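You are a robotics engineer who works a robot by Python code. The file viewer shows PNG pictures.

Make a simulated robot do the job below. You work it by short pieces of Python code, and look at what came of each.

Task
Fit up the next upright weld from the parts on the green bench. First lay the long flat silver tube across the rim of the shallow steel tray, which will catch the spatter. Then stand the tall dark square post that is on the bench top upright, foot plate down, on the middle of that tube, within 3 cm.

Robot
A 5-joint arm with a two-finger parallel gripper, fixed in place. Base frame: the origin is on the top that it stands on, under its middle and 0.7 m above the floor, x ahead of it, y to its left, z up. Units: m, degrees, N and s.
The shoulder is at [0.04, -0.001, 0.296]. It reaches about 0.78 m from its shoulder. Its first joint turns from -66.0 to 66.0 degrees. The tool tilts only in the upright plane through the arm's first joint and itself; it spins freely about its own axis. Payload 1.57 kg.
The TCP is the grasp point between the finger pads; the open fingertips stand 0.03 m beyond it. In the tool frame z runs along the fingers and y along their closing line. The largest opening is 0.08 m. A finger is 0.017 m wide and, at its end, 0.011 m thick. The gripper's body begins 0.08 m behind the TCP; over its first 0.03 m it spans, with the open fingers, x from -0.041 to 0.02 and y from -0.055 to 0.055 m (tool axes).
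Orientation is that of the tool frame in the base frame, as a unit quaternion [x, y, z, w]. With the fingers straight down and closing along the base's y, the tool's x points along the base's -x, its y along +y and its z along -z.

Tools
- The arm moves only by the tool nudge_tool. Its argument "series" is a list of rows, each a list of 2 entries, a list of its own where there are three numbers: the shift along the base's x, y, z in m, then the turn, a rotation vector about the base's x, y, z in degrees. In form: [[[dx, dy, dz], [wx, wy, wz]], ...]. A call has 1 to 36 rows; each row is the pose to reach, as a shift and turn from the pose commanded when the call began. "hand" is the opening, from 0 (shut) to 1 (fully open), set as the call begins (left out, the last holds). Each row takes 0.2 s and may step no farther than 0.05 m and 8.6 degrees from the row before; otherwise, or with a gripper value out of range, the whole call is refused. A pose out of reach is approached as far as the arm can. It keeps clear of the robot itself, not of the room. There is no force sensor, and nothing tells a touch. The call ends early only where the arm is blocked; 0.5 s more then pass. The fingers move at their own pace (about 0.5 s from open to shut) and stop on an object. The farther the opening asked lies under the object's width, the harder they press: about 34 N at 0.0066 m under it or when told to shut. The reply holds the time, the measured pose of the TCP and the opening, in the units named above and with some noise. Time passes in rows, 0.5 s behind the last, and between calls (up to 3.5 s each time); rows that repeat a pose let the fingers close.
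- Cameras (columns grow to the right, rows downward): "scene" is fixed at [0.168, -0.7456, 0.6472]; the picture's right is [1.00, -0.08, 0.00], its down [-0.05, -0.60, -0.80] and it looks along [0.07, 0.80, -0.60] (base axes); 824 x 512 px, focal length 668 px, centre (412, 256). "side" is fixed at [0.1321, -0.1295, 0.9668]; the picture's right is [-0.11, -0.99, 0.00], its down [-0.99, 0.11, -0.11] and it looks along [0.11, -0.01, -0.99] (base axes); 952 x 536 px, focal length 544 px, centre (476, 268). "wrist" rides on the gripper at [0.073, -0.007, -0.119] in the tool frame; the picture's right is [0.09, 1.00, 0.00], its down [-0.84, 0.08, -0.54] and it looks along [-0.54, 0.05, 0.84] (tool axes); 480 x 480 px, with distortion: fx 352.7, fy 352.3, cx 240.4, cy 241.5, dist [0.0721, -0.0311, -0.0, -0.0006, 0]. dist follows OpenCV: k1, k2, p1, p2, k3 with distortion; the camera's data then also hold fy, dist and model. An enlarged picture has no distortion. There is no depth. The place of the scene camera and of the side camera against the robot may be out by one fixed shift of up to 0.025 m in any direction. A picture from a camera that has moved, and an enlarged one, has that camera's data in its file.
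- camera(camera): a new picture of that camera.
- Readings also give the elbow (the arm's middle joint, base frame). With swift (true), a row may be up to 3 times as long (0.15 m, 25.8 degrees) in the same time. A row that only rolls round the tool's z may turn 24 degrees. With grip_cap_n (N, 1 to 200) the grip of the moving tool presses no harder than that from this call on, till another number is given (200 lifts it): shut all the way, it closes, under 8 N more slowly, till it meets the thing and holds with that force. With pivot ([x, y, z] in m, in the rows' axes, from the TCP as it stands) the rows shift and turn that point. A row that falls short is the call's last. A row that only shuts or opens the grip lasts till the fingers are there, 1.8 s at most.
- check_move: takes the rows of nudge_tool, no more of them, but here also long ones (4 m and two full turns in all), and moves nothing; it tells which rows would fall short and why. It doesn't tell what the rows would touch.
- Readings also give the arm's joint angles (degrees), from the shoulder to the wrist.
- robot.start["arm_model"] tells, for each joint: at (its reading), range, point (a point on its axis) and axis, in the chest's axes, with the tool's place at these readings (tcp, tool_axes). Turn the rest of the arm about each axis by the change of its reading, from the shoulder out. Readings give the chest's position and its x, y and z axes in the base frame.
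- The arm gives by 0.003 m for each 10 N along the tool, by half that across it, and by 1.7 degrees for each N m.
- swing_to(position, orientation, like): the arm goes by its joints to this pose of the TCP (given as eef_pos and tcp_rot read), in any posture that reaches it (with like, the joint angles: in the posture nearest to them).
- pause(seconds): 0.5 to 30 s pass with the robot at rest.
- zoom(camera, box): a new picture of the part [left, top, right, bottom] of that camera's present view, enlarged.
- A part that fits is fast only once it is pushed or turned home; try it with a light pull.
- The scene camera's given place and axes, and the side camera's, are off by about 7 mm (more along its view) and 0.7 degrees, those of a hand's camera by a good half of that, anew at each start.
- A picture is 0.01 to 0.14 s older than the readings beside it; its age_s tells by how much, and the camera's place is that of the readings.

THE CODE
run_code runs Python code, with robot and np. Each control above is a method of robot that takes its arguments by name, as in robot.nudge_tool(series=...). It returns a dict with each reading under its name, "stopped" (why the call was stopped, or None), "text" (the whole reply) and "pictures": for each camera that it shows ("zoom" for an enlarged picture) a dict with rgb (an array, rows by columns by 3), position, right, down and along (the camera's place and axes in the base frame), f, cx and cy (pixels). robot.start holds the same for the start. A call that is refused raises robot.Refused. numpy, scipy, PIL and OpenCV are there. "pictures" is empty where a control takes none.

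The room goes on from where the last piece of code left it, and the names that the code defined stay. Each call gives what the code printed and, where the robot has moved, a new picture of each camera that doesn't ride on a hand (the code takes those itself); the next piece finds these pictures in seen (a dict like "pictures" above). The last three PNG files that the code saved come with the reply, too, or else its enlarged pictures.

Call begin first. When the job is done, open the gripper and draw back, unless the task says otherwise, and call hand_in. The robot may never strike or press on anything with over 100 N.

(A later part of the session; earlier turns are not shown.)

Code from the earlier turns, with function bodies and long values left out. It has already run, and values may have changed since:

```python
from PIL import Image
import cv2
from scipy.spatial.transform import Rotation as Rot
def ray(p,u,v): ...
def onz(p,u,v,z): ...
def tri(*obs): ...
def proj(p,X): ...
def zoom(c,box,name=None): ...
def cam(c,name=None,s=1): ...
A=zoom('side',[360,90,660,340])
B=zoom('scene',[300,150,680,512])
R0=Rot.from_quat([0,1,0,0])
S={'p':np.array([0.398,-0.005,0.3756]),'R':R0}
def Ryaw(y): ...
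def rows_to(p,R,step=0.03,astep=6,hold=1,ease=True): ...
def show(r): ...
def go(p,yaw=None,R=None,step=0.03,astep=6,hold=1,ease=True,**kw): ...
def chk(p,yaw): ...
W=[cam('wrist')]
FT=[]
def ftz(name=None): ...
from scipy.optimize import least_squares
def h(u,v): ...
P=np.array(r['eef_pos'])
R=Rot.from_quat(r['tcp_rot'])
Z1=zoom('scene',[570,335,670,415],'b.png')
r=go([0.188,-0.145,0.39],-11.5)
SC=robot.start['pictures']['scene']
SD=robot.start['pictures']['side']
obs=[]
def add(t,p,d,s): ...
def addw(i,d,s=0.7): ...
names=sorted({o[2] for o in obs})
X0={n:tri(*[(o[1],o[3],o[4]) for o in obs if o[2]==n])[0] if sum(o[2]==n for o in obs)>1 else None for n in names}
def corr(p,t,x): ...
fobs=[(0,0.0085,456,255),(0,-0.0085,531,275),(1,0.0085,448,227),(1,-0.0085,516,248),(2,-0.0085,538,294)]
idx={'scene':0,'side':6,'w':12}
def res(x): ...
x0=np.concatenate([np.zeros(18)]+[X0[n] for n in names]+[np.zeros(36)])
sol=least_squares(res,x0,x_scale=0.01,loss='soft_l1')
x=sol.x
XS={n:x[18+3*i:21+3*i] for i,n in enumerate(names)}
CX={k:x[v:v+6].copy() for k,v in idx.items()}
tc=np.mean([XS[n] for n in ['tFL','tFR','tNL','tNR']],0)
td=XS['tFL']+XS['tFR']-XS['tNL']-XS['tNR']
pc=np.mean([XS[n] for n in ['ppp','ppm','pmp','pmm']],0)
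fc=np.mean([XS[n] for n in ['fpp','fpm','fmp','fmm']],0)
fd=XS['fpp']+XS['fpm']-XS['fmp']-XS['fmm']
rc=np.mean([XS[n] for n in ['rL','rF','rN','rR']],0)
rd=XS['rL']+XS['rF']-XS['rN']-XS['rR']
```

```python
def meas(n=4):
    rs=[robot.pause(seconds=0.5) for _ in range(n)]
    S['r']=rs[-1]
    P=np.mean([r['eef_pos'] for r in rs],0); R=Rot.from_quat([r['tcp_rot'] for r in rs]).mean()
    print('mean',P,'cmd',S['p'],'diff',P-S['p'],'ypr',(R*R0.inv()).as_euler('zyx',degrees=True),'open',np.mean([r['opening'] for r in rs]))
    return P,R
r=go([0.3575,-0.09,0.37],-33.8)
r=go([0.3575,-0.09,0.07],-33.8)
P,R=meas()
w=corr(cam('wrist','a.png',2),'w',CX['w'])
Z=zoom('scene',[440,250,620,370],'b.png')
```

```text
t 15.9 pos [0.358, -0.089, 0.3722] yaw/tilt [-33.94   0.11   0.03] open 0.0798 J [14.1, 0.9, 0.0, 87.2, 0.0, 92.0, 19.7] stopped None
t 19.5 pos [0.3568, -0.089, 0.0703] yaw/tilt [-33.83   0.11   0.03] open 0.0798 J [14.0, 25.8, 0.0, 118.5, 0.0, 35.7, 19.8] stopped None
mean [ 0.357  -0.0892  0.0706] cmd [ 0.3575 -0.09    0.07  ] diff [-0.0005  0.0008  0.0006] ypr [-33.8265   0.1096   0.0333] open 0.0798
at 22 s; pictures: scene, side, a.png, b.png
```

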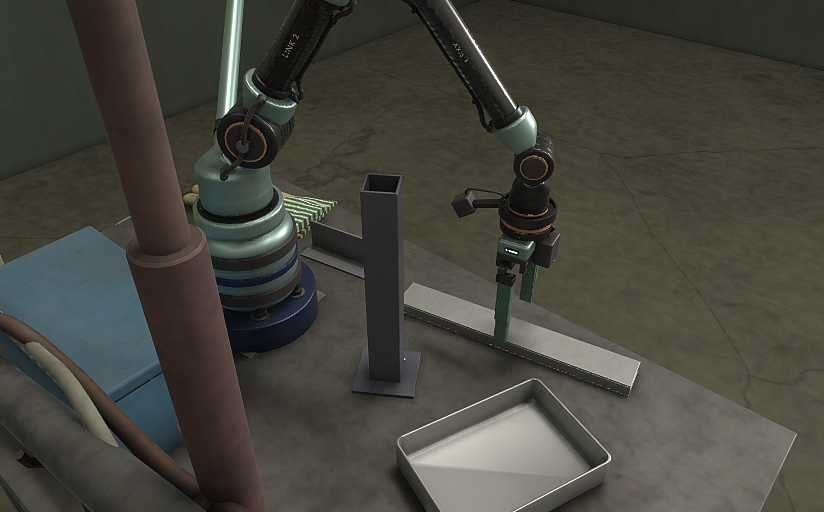

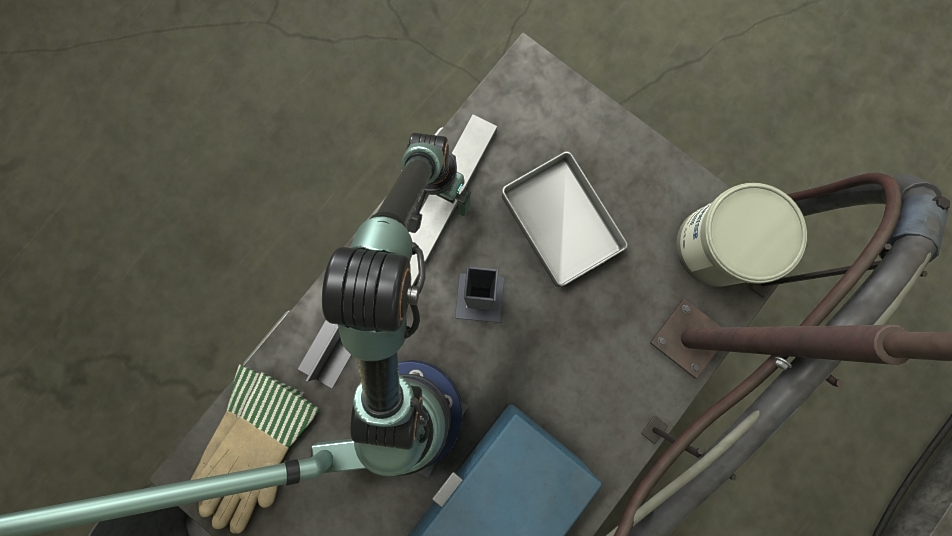

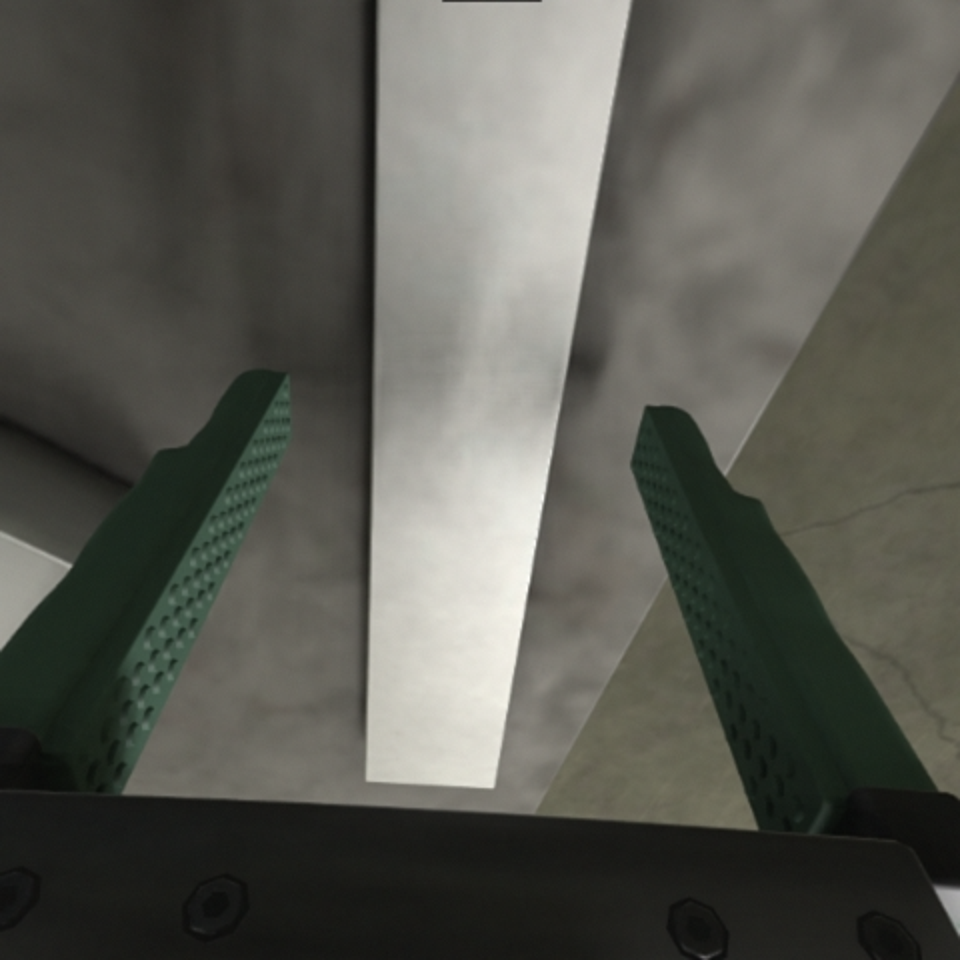

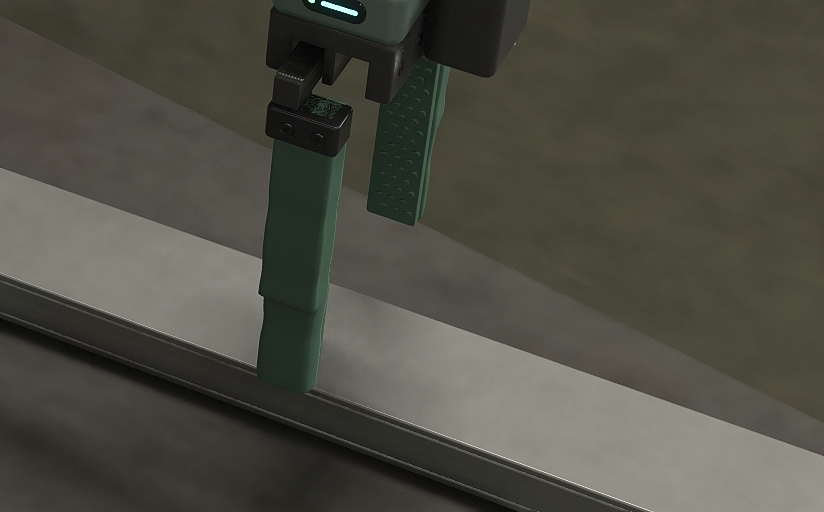

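```python
r=go([0.3577,-0.0902,0.033],step=0.012)
P,R=meas(2)
def grip(v,n=5,**kw):
    r=robot.nudge_tool(series=[[[0,0,0],[0,0,0]]]*n,hand=v,**kw); S['r']=r; show(r); return r
r=grip(0.68,3)
r=grip(0.0,6)
Pg,Rg=meas(3)
wg=cam('wrist','a.png',2)
Z=zoom('scene',[440,270,620,390],'b.png')
```

```text
t 22.8 pos [0.3587, -0.0913, 0.0328] yaw/tilt [-33.83   0.11   0.03] open 0.0798 J [14.2, 32.9, 0.0, 117.4, 0.0, 29.8, 19.7] stopped None
mean [ 0.3585 -0.0913  0.033 ] cmd [ 0.3577 -0.0902  0.033 ] diff [ 0.0008 -0.0011  0.    ] ypr [-33.8265   0.1096   0.0333] open 0.0798
t 25.0 pos [0.3586, -0.0913, 0.033] yaw/tilt [-33.83   0.11   0.03] open 0.054 J [14.2, 32.8, 0.0, 117.5, 0.0, 29.8, 19.7] stopped None
t 26.6 pos [0.3586, -0.0914, 0.033] yaw/tilt [-33.83   0.11   0.03] open 0.0497 J [14.2, 32.8, 0.0, 117.5, 0.0, 29.8, 19.6] stopped None
mean [ 0.3586 -0.0914  0.033 ] cmd [ 0.3577 -0.0902  0.033 ] diff [ 0.0009 -0.0012  0.    ] ypr [-33.8265   0.1096   0.0333] open 0.0497
at 28 s; pictures: scene, side, a.png, b.png
```

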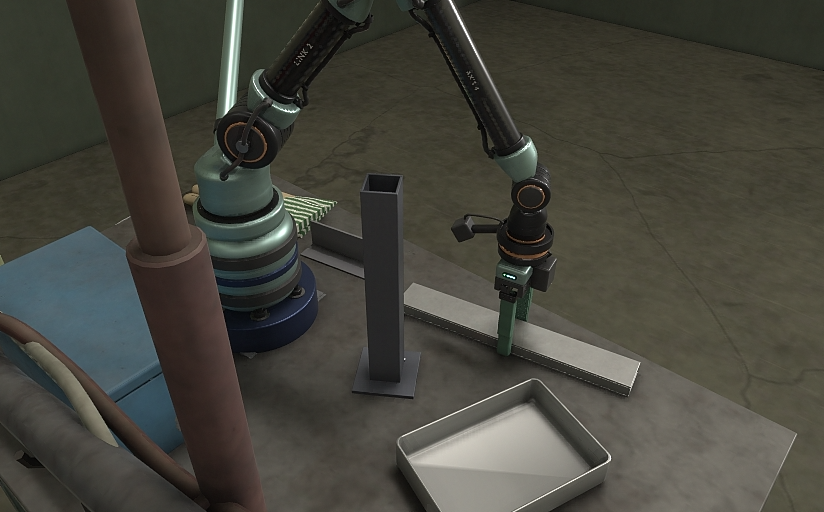

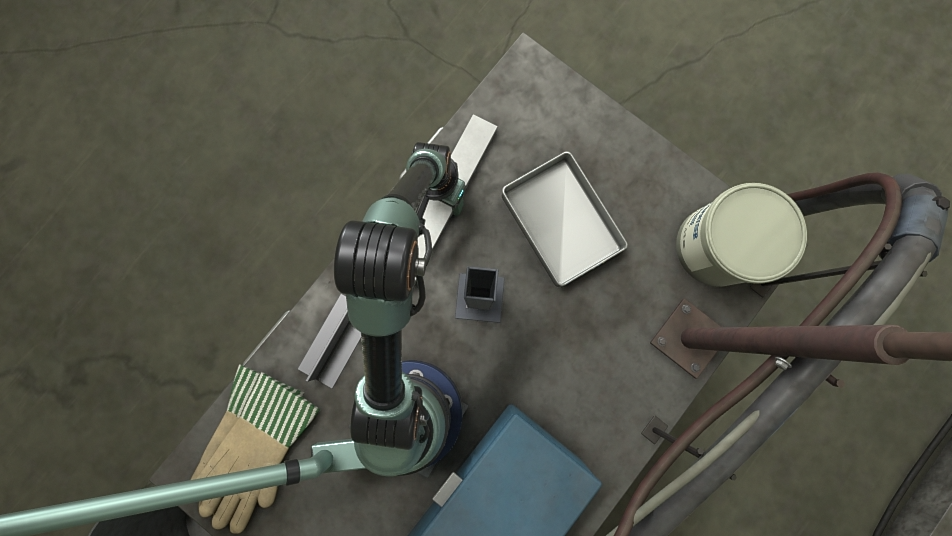

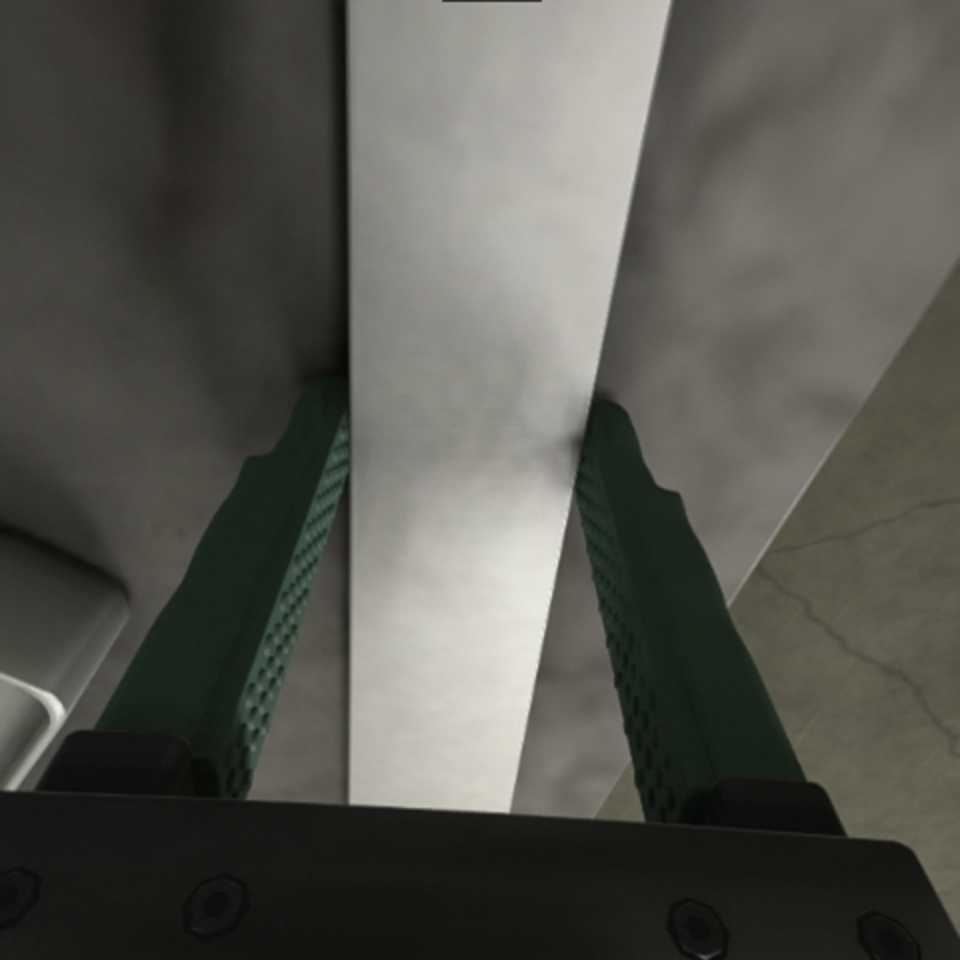

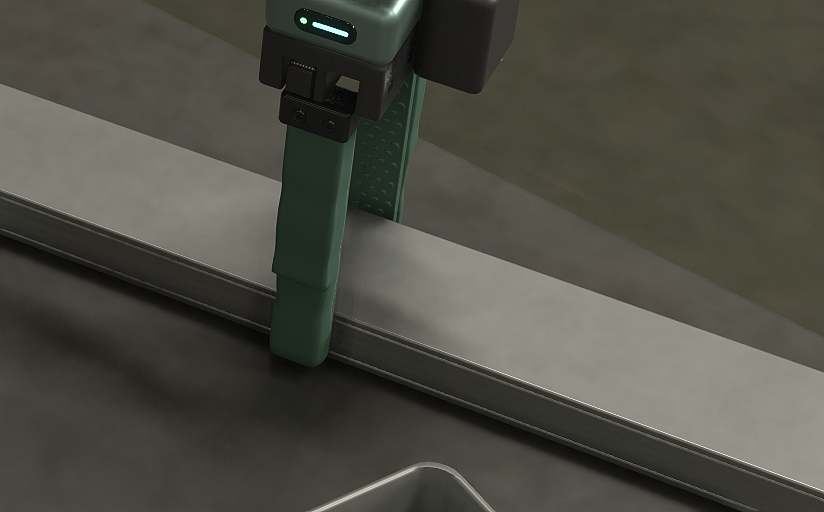

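```python
r=go([0.3577,-0.0902,0.11],step=0.015)
P,R=meas(2)
def fix(p,t): return corr(p,t,CX[t])
def draw(p,pts,name,closed=True,s=1,col=(255,0,0)):
    im=p['rgb'].copy()
    if s!=1: im=cv2.resize(im,None,fx=s,fy=s,interpolation=cv2.INTER_CUBIC)
    for X in pts:
        u=(proj(p,X)+0.5)*s-0.5; cv2.circle(im,(int(round(u[0])),int(round(u[1]))),2,col,-1)
    Image.fromarray(im).save(name)
tl=[Rg.inv().apply(XS[n]-Pg) for n in ['tFL','tFR','tNR','tNL']]
print(np.array(tl))
Z=fix(zoom('scene',[380,210,670,390]),'scene'); draw(Z,[P+R.apply(t) for t in tl],'a.png')
w=cam('wrist','b.png',2)
```

```text
t 30.0 pos [0.3596, -0.0904, 0.1116] yaw/tilt [-33.83   0.    -0.  ] open 0.0497 J [14.1, 19.1, 0.0, 118.0, 0.0, 42.9, 19.7] stopped None
mean [ 0.3595 -0.0904  0.1111] cmd [ 0.3577 -0.0902  0.11  ] diff [ 0.0018 -0.0002  0.0011] ypr [-33.8265   0.1096   0.0333] open 0.0497
[[-0.1676  0.0255  0.0132]
 [-0.1676 -0.0239  0.0131]
 [ 0.1713 -0.0241  0.0138]
 [ 0.1708  0.0252  0.0138]]
at 31 s; pictures: scene, side, a.png, b.png
```

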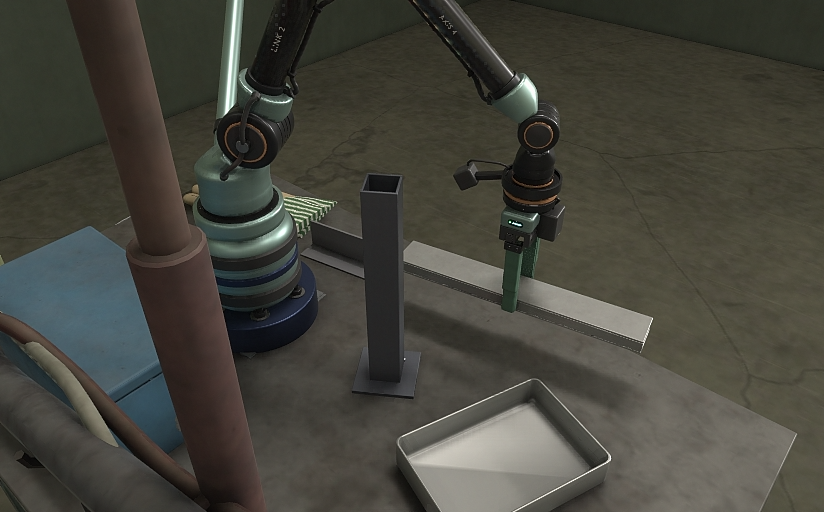

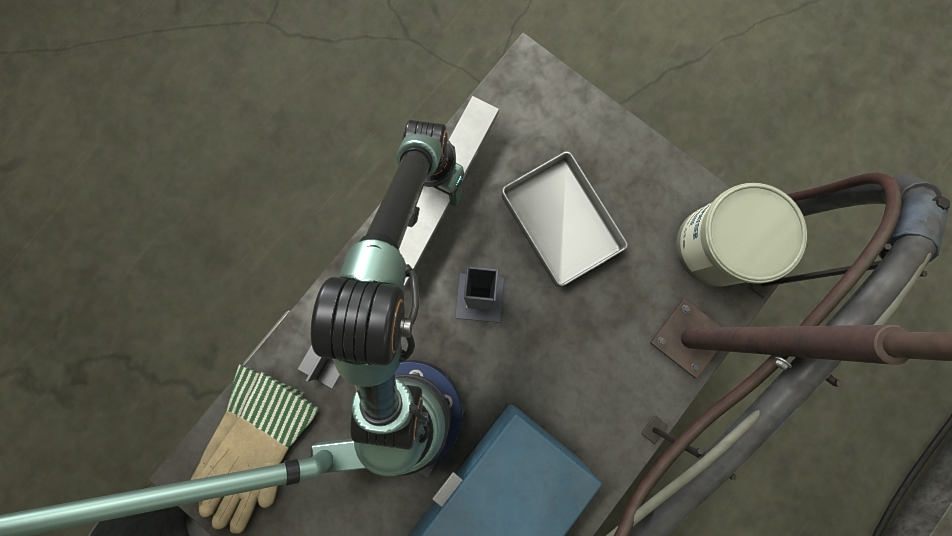

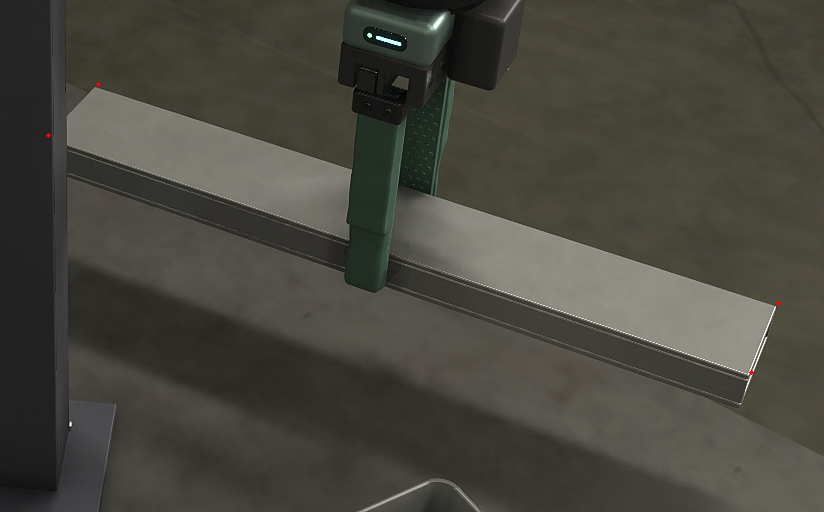

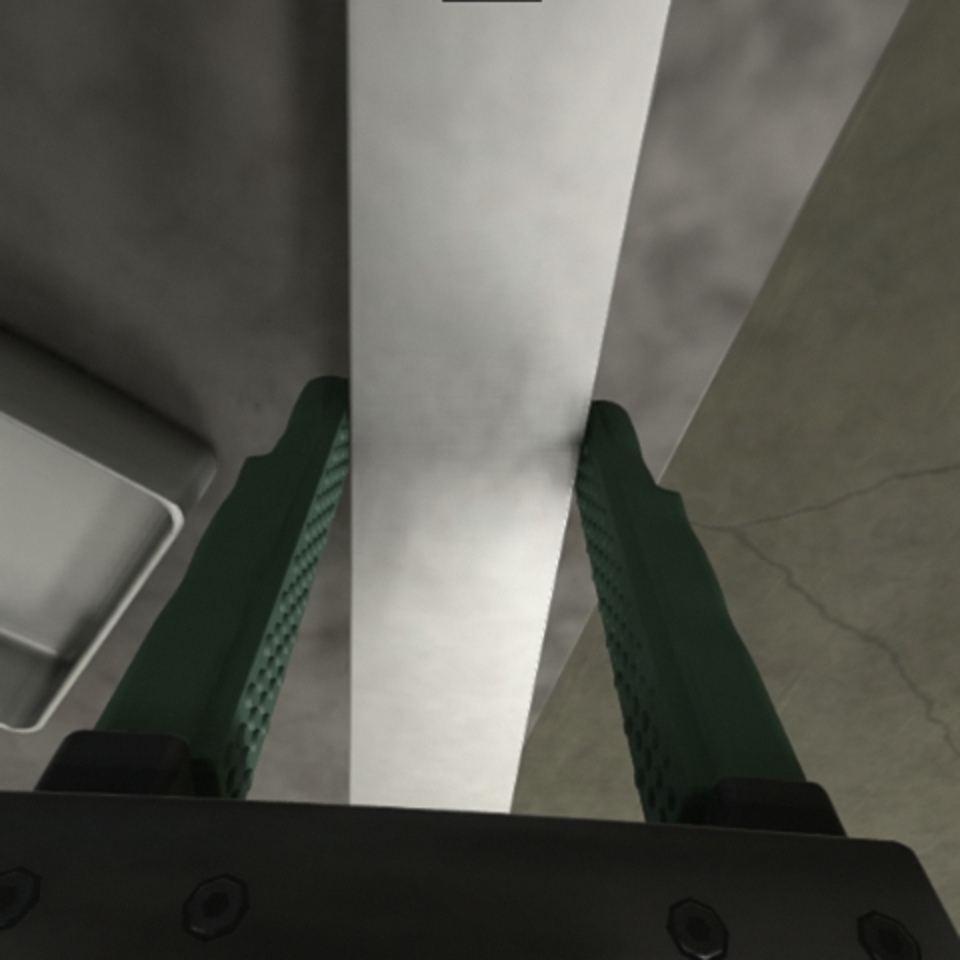

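```python
r=go([0.39,-0.17,0.11],-71,step=0.02,astep=4)
r=go([0.314,-0.303,0.11],-71,step=0.018)
r=go([0.314,-0.303,0.085],-71,step=0.01)
P,R=meas(2)
T=[P+R.apply(t) for t in tl]; print(np.array(T))
Z=fix(zoom('scene',[330,300,700,512]),'scene'); draw(Z,T,'a.png')
Z=fix(zoom('side',[400,110,700,340]),'side'); draw(Z,T,'b.png')
w=cam('wrist','c.png',2)
```

```text
t 34.2 pos [0.3913, -0.1711, 0.1123] yaw/tilt [-71.2   0.   -0. ] open 0.0001 J [23.6, 28.9, 0.0, 103.0, 0.0, 48.2, 47.5] stopped None
t 37.2 pos [0.3148, -0.3042, 0.1124] yaw/tilt [-71.04   0.    -0.  ] open 0.0001 J [44.0, 30.8, 0.0, 99.9, 0.0, 49.4, 27.0] stopped None
t 38.5 pos [0.3138, -0.305, 0.0861] yaw/tilt [-71.2   0.   -0. ] open 0.0001 J [44.0, 34.4, 0.0, 99.9, 0.0, 45.8, 27.0] stopped None
mean [ 0.3139 -0.3049  0.0863] cmd [ 0.314 -0.303  0.085] diff [-0.0001 -0.0019  0.0013] ypr [-71.0354   0.      -0.    ] open 0.0001
[[ 0.3925 -0.4551  0.0731]
 [ 0.3458 -0.4711  0.0732]
 [ 0.2354 -0.1507  0.0725]
 [ 0.2822 -0.1352  0.0725]]
at 39 s; pictures: scene, side, a.png, b.png, c.png
```

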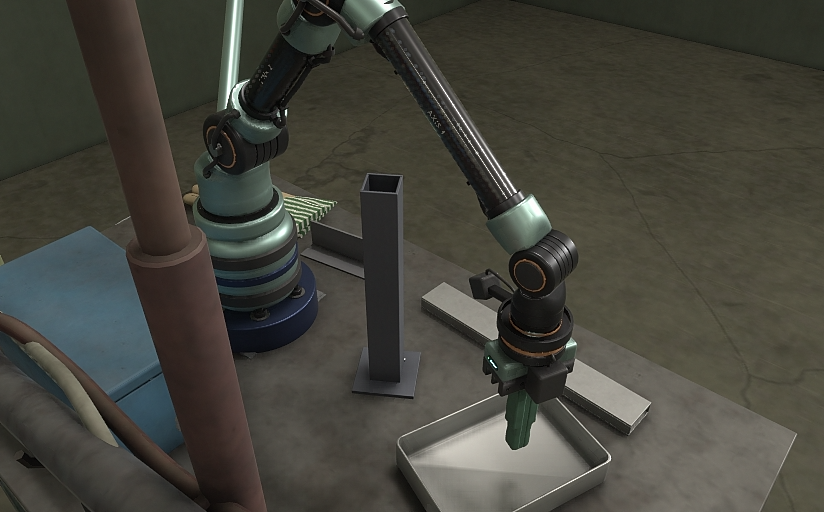

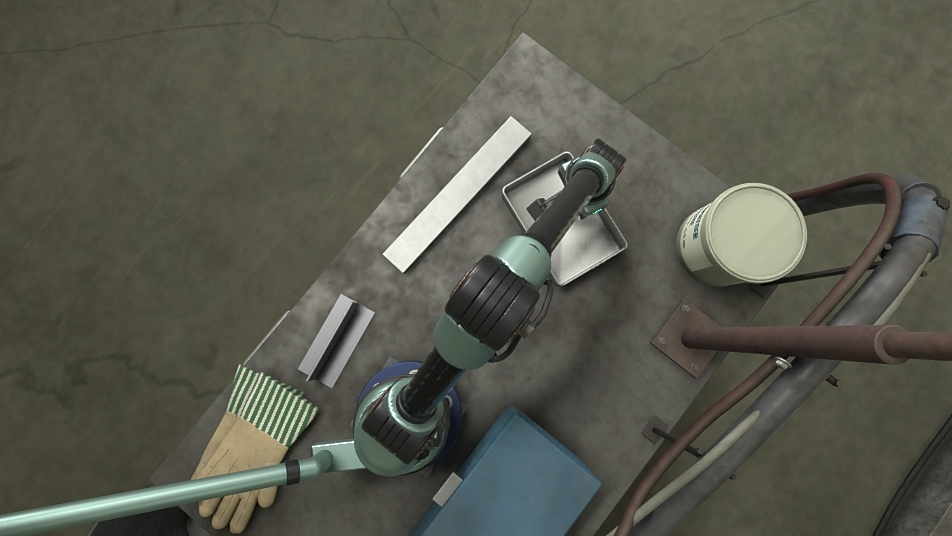

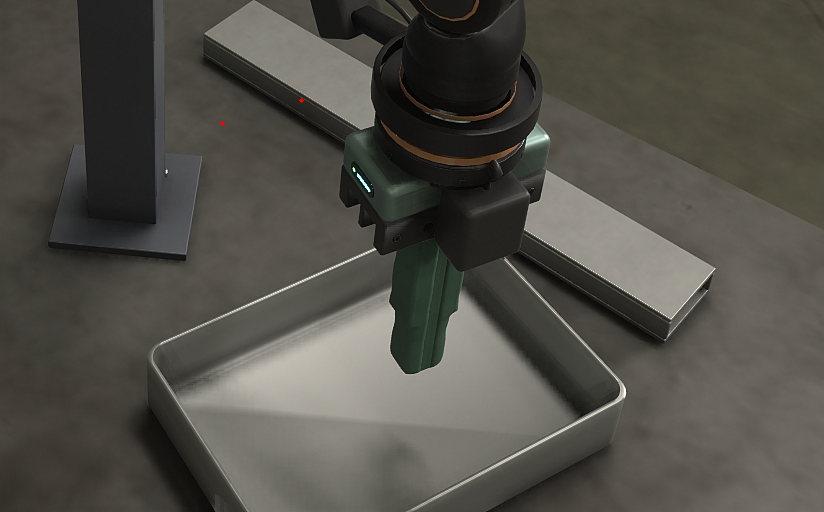

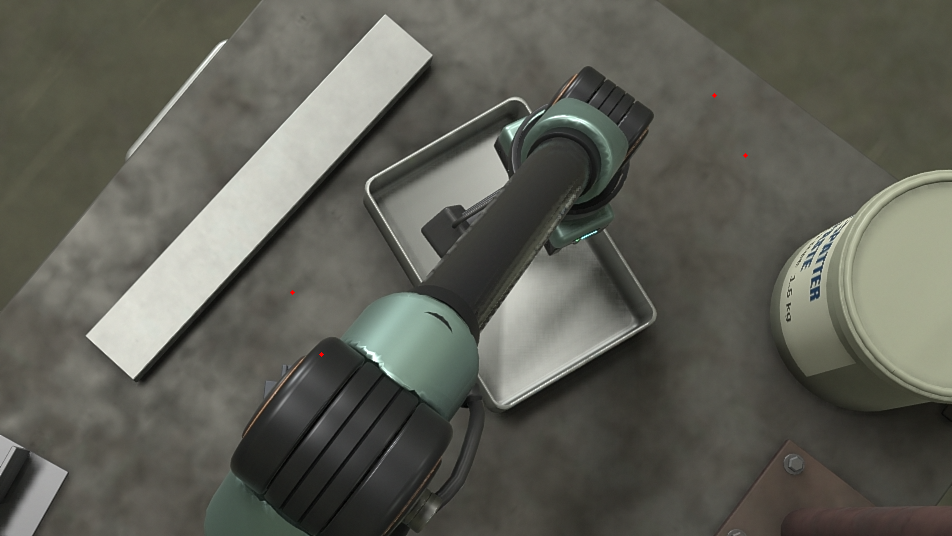

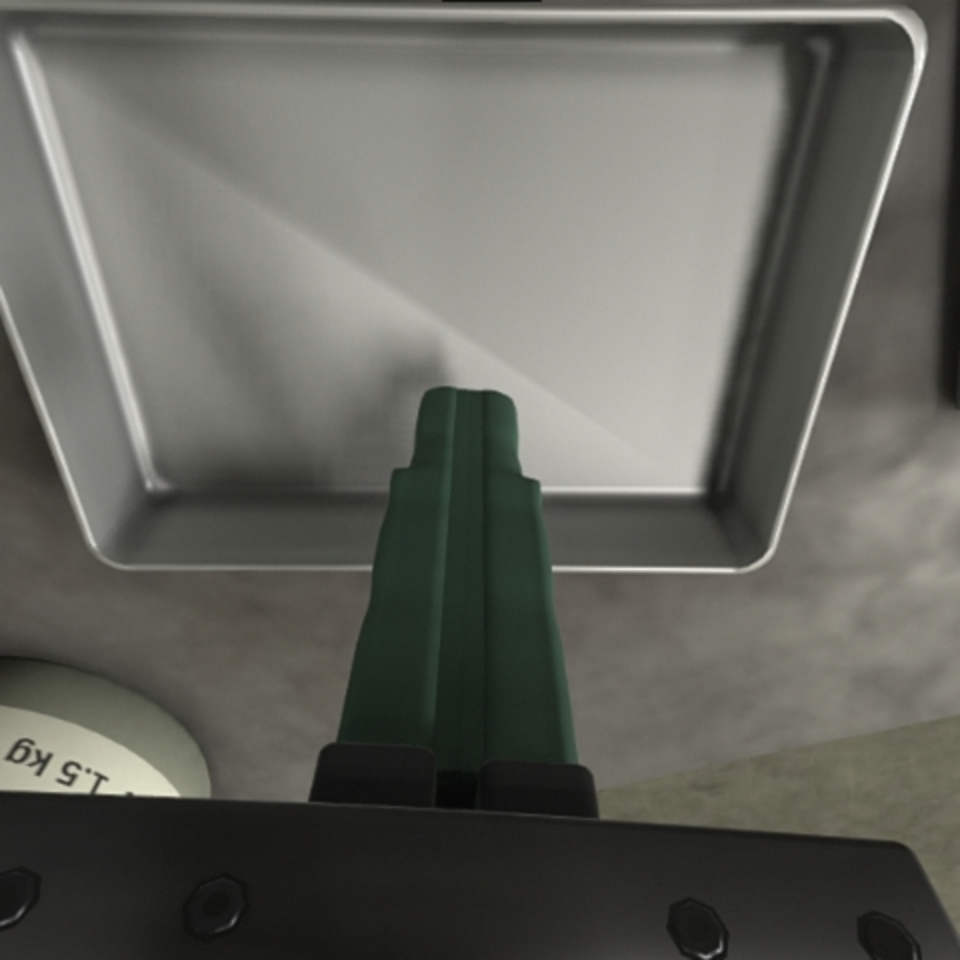

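```python
r=go([0.33,-0.29,0.22],-66,hand=1.0)
r=go([0.40,0.02,0.34],-30)
A2=fix(zoom('side',[360,90,660,340]),'side'); B2=fix(zoom('scene',[300,150,680,512]),'scene')
ref=[XS[n] for n in names if n[0] in 'pfr']
draw(A2,ref,'a.png'); draw(B2,ref,'b.png')
```

```text
t 41.2 pos [0.3301, -0.2915, 0.2214] yaw/tilt [-65.92  -0.1   -0.06] open 0.0795 J [41.4, 20.4, 0.0, 92.0, 0.0, 67.5, 24.6] stopped None
t 44.9 pos [0.3997, 0.0193, 0.3419] yaw/tilt [-30.13   0.03  -0.11] open 0.0795 J [-2.8, 7.4, 0.0, 85.6, 0.0, 87.0, 33.0] stopped None
at 45 s; pictures: scene, side, a.png, b.png
```

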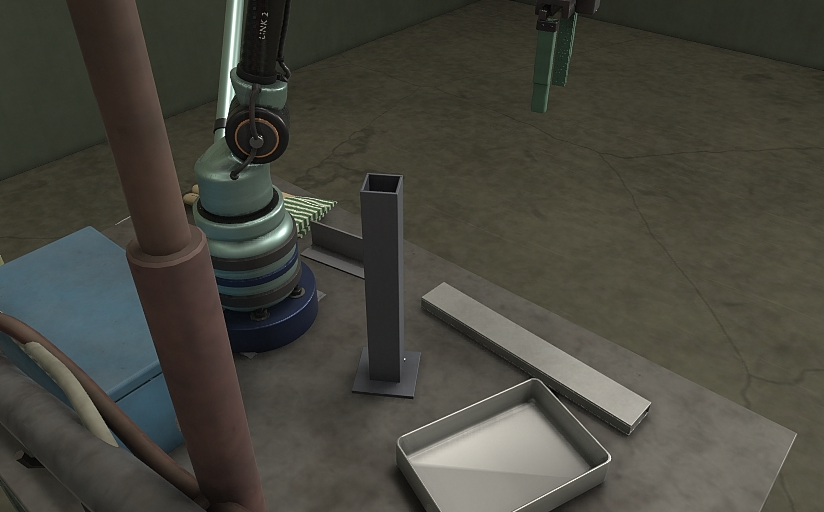

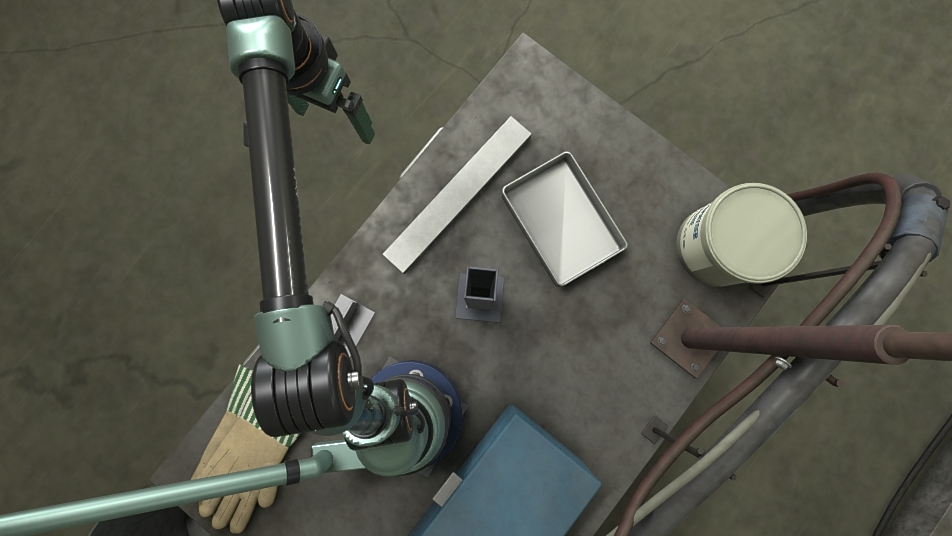

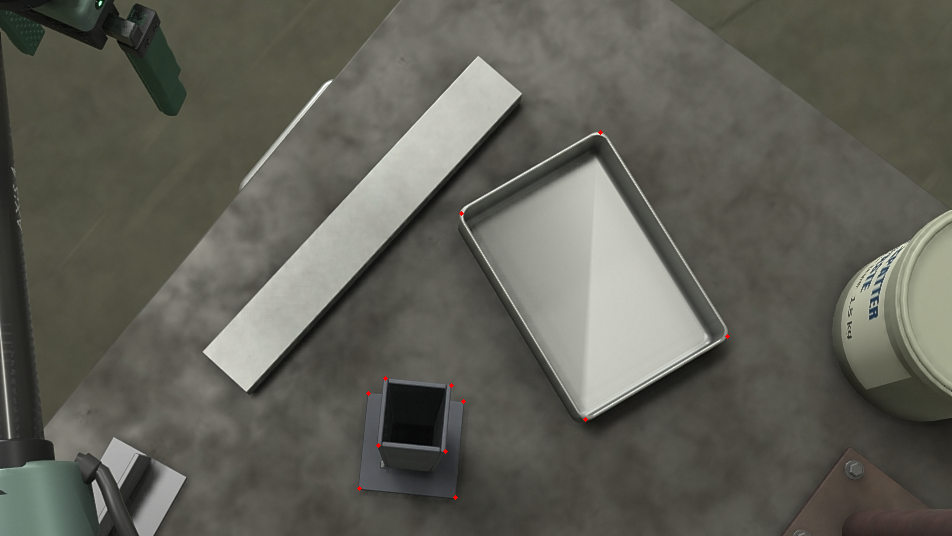

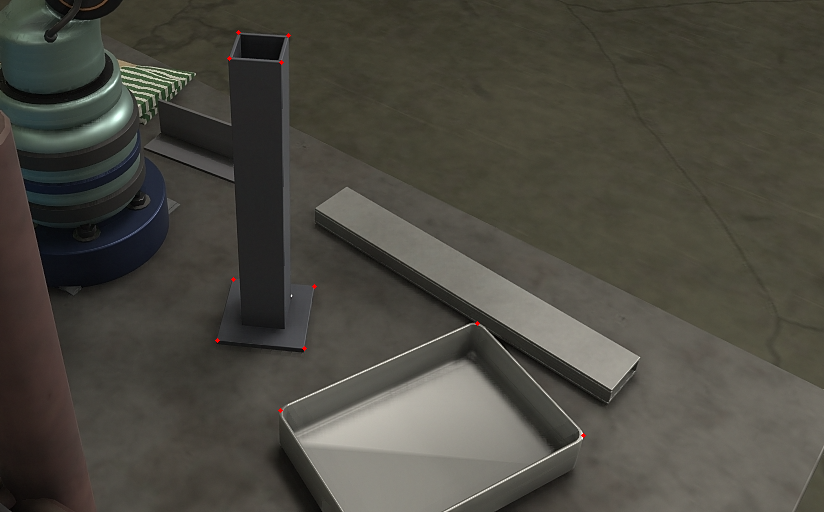

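```python
T2=[]
for a,b in [((478,56),(640,357)),((522,95),(611,391)),((248,392),(315,209)),((203,352),(347,187))]:
    X,e=tri((A2,*a),(B2,*b)); print(X,e,onz(A2,*a,0.0197)); T2.append(X)
T2=np.array(T2); tc=T2.mean(0); td=T2[0]+T2[1]-T2[2]-T2[3]; ty=np.degrees(np.arctan2(td[1],td[0])); print(tc,ty,np.linalg.norm(td)/2)
n=np.array([-np.sin(np.radians(ty)),np.cos(np.radians(ty)),0]);d=td/np.linalg.norm(td)
print('tray corner in tube axes',(XS['rL']-tc)@d,(XS['rL']-tc)@n)
r=go([tc[0],tc[1],0.2],ty)
r=go([tc[0]-0.0005,tc[1]+0.0005,0.085],ty,step=0.02)
P,R=meas(2)
w=fix(cam('wrist'),'w'); draw(w,list(T2)+[tc,tc+0.025*n,tc-0.025*n],'a.png',s=2)
```

```text
[ 0.5007 -0.2312  0.0191] [0.0001, 0.0001] [ 0.5006 -0.2312  0.0197]
[ 0.4633 -0.2641  0.0181] [0.0, 0.0] [ 0.4627 -0.2639  0.0197]
[ 0.2388 -0.0112  0.0188] [0.0001, 0.0001] [ 0.2387 -0.0113  0.0197]
[0.276  0.0223 0.0184] [0.0003, 0.0003] [0.2755 0.0221 0.0197]
[ 0.3697 -0.1211  0.0186] -48.431086986084836 0.33851545090222596
tray corner in tube axes 0.05383324107204148 -0.05757012076985881
t 47.4 pos [0.3709, -0.1227, 0.2008] yaw/tilt [-48.41   0.    -0.  ] open 0.0795 J [18.3, 11.7, 0.0, 107.7, 0.0, 60.6, 30.0] stopped None
t 49.5 pos [0.3702, -0.1214, 0.0865] yaw/tilt [-48.31   0.06   0.15] open 0.0795 J [18.1, 26.4, 0.0, 113.3, 0.0, 40.4, 30.2] stopped None
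mean [ 0.3704 -0.1215  0.0869] cmd [ 0.3692 -0.1206  0.085 ] diff [ 0.0012 -0.0009  0.0019] ypr [-48.3091   0.      -0.    ] open 0.0795
at 51 s; pictures: scene, side, a.png
```

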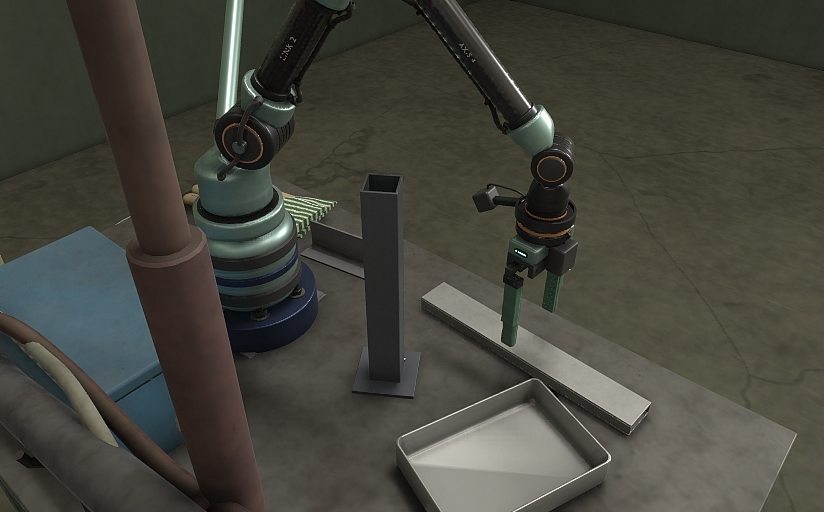

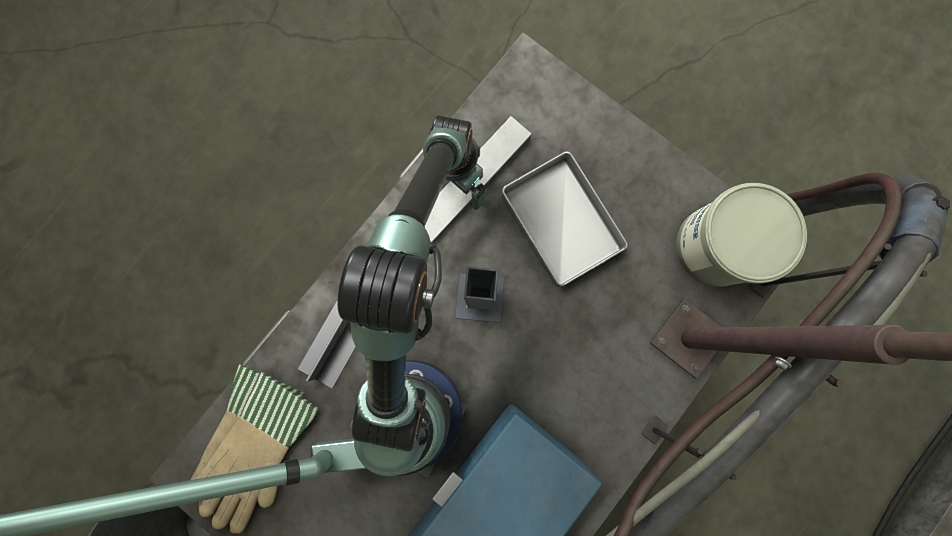

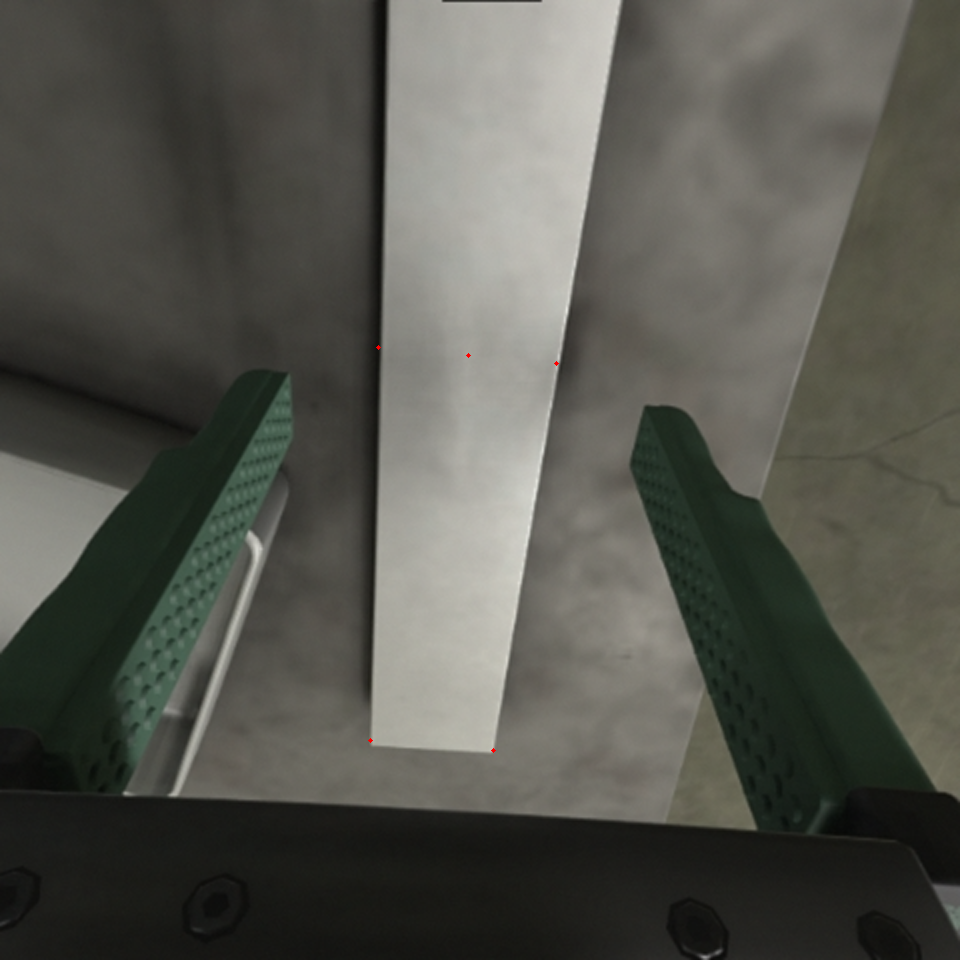

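```python
r=go([0.3693,-0.1200,0.036],step=0.012)
P,R=meas(2)
p=S['p'].copy(); p[2]+=0.0315-P[2]; p[:2]+=(tc[:2]+0.0005*n[:2]-P[:2])*0.7
r=go(p,step=0.003)
P,R=meas(2)
r=grip(0.68,3)
r=grip(0.0,6)
Pg,Rg=meas(2)
tl=[Rg.inv().apply(X-Pg) for X in T2]
def edges(rows=(15,100,200,280,370)):
    p=cam('wrist'); g=p['rgb'].astype(float).mean(2); out=[]
    for v in rows:
        l=g[v-3:v+4].mean(0); dl=np.diff(l)
        a=150+np.argmax(dl[150:200]); lo=int(335-0.2*v)-25; b=lo+np.argmin(dl[lo:lo+50])
        ca=(dl[a-2:a+3].clip(0)@np.arange(a-2,a+3))/dl[a-2:a+3].clip(0).sum(); cb=((-dl[b-2:b+3]).clip(0)@np.arange(b-2,b+3))/(-dl[b-2:b+3]).clip(0).sum()
        out.append((round(ca,1),round(cb-ca,2)))
    print([tuple(map(float,o)) for o in out]); return p
edges()
p=S['p'].copy(); p[2]+=0.009
r=go(p,step=0.003)
edges()
for i in range(3):
    show(robot.pause(seconds=2)); w=edges()
Image.fromarray(w['rgb']).resize((960,960)).save('a.png')
Z=zoom('scene',[470,310,590,390],'b.png')
```

```text
t 52.2 pos [0.3709, -0.1221, 0.0375] yaw/tilt [-48.31   0.    -0.  ] open 0.0795 J [18.1, 34.8, 0.0, 112.5, 0.0, 32.7, 30.2] stopped None
mean [ 0.3709 -0.122   0.0377] cmd [ 0.3693 -0.12    0.036 ] diff [ 0.0015 -0.002   0.0017] ypr [-48.3091   0.      -0.    ] open 0.0795
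t 54.3 pos [0.3694, -0.1206, 0.0312] yaw/tilt [-48.31   0.06   0.15] open 0.0795 J [18.0, 35.8, 0.0, 112.7, 0.0, 31.6, 30.4] stopped None
mean [ 0.3696 -0.1207  0.0314] cmd [ 0.3688 -0.1191  0.0298] diff [ 0.0008 -0.0016  0.0016] ypr [-48.3091   0.      -0.    ] open 0.0795
t 56.3 pos [0.3696, -0.1207, 0.0314] yaw/tilt [-48.31   0.    -0.  ] open 0.0544 J [18.0, 35.7, 0.0, 112.7, 0.0, 31.6, 30.3] stopped None
t 57.9 pos [0.3697, -0.1207, 0.0314] yaw/tilt [-48.31   0.    -0.  ] open 0.0502 J [18.0, 35.7, 0.0, 112.7, 0.0, 31.6, 30.3] stopped None
mean [ 0.3697 -0.1207  0.0314] cmd [ 0.3688 -0.1191  0.0298] diff [ 0.0009 -0.0016  0.0016] ypr [-48.3091   0.      -0.    ] open 0.0502
[(171.6, 163.03), (172.5, 144.43), (173.4, 122.97), (173.1, 106.48), (172.7, 88.82)]
t 60.4 pos [0.3691, -0.1205, 0.0394] yaw/tilt [-48.31   0.06   0.15] open 0.0502 J [18.0, 34.1, 0.0, 113.1, 0.0, 32.9, 30.3] stopped None
[(171.6, 162.91), (172.5, 144.34), (173.4, 122.93), (173.1, 106.5), (172.6, 88.98)]
t 62.4 pos [0.3693, -0.1205, 0.0394] yaw/tilt [-48.31   0.    -0.  ] open 0.0502 J [18.0, 34.1, 0.0, 113.1, 0.0, 32.8, 30.3] stopped None
[(171.6, 162.91), (172.5, 144.34), (173.4, 122.93), (173.1, 106.52), (172.6, 88.99)]
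t 64.4 pos [0.3693, -0.1205, 0.0394] yaw/tilt [-48.31   0.    -0.  ] open 0.0502 J [18.0, 34.1, 0.0, 113.1, 0.0, 32.8, 30.3] stopped None
[(171.6, 162.87), (172.5, 144.35), (173.4, 122.92), (173.1, 106.49), (172.6, 88.95)]
t 66.4 pos [0.3693, -0.1205, 0.0394] yaw/tilt [-48.31   0.    -0.  ] open 0.0502 J [18.0, 34.1, 0.0, 113.1, 0.0, 32.8, 30.3] stopped None
[(171.6, 162.93), (172.5, 144.32), (173.4, 122.93), (173.1, 106.52), (172.6, 88.97)]
at 66 s; pictures: scene, side, a.png, b.png
```

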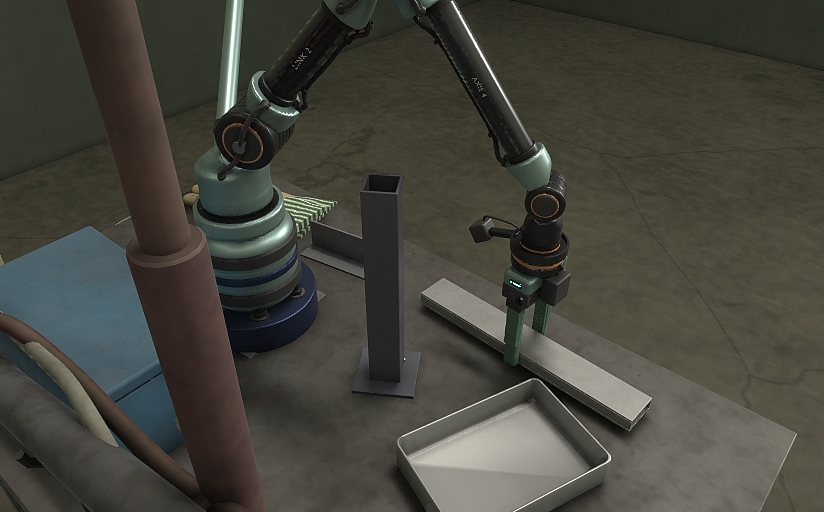

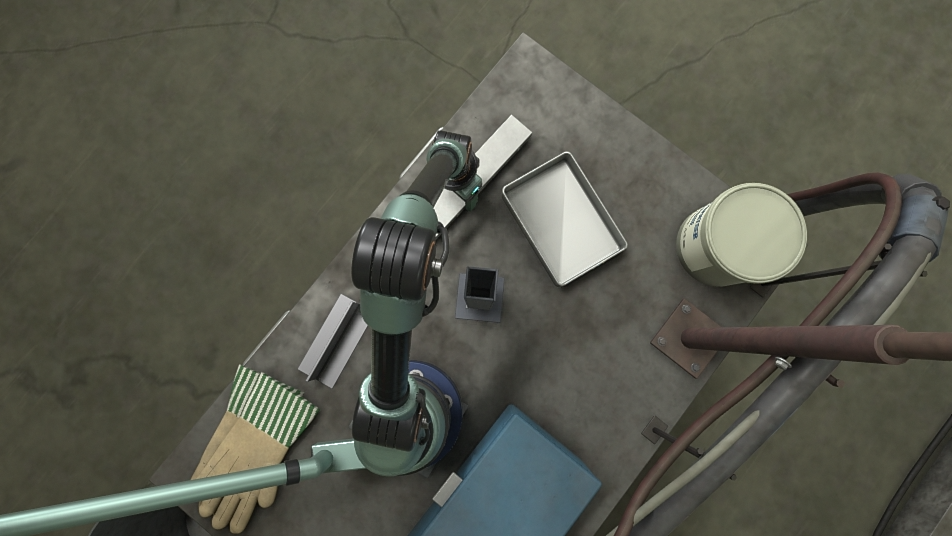

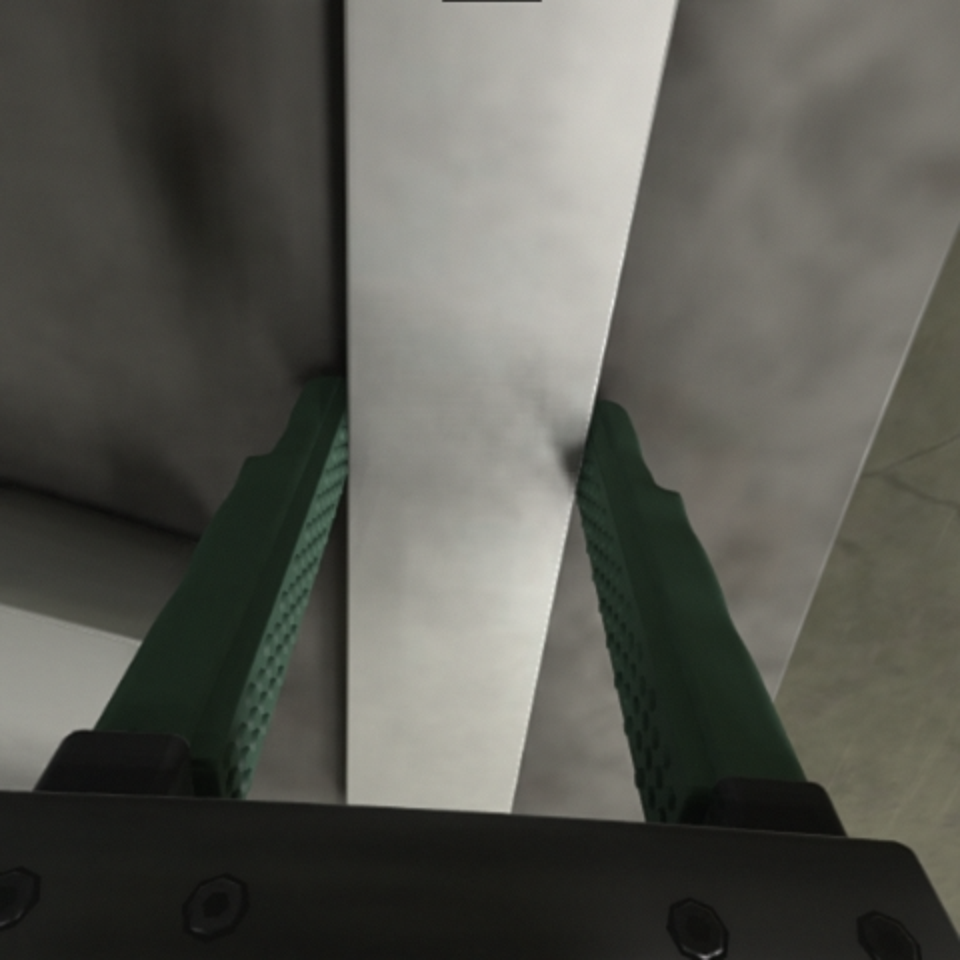

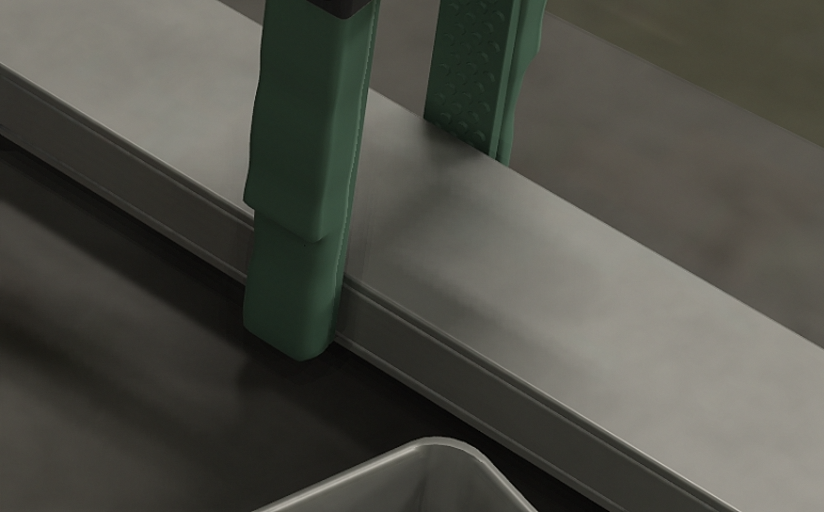

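```python
def carry(p,yaw,n=1,step=0.008,astep=1.5,minopen=0.045,check=edges):
    p0=S['p'].copy(); y0=(S['R']*R0.inv()).as_euler('zyx',degrees=True)[0]
    for i in range(1,n+1):
        r=go(p0+(np.array(p)-p0)*i/n,y0+(yaw-y0)*i/n,step=step,astep=astep)
        if check: check()
        if r['opening']<minopen or r['stopped']: raise SystemExit('grip lost or blocked')
carry([0.3688,-0.1191,0.087],ty,2)
carry([0.3688,-0.1191,0.087],-71,3)
```

```text
t 67.7 pos [0.3675, -0.1184, 0.0636] yaw/tilt [-48.31   0.    -0.  ] open 0.0502 J [18.0, 29.8, 0.0, 113.7, 0.0, 36.5, 30.3] stopped None
[(171.9, 162.42), (172.7, 144.11), (173.4, 122.83), (173.3, 106.31), (172.9, 88.72)]
t 69.0 pos [0.3689, -0.1195, 0.0892] yaw/tilt [-48.31   0.    -0.  ] open 0.0502 J [18.0, 25.8, 0.0, 113.8, 0.0, 40.5, 30.3] stopped None
[(171.9, 162.19), (172.8, 144.0), (173.4, 122.85), (173.3, 106.26), (173.2, 88.35)]
t 70.9 pos [0.3688, -0.1193, 0.0892] yaw/tilt [-55.79   0.    -0.  ] open 0.0502 J [18.0, 25.7, 0.0, 113.9, 0.0, 40.3, 38.0] stopped None
[(171.8, 162.54), (172.8, 144.22), (173.4, 122.74), (173.2, 106.46), (173.1, 88.55)]
t 72.8 pos [0.3694, -0.1194, 0.089] yaw/tilt [-63.25   0.1    0.06] open 0.0502 J [17.9, 25.9, 0.0, 113.6, 0.0, 40.6, 45.3] stopped None
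[(171.9, 163.0), (172.8, 144.31), (173.4, 122.67), (173.2, 121.02), (173.0, 88.65)]
t 74.7 pos [0.3688, -0.1192, 0.089] yaw/tilt [-71.04   0.    -0.  ] open 0.0502 J [17.9, 25.7, 0.0, 113.9, 0.0, 40.3, 53.2] stopped None
[(172.3, 162.78), (172.9, 144.23), (173.4, 122.58), (173.6, 120.62), (173.2, 88.5)]
at 75 s; pictures: scene, side
```

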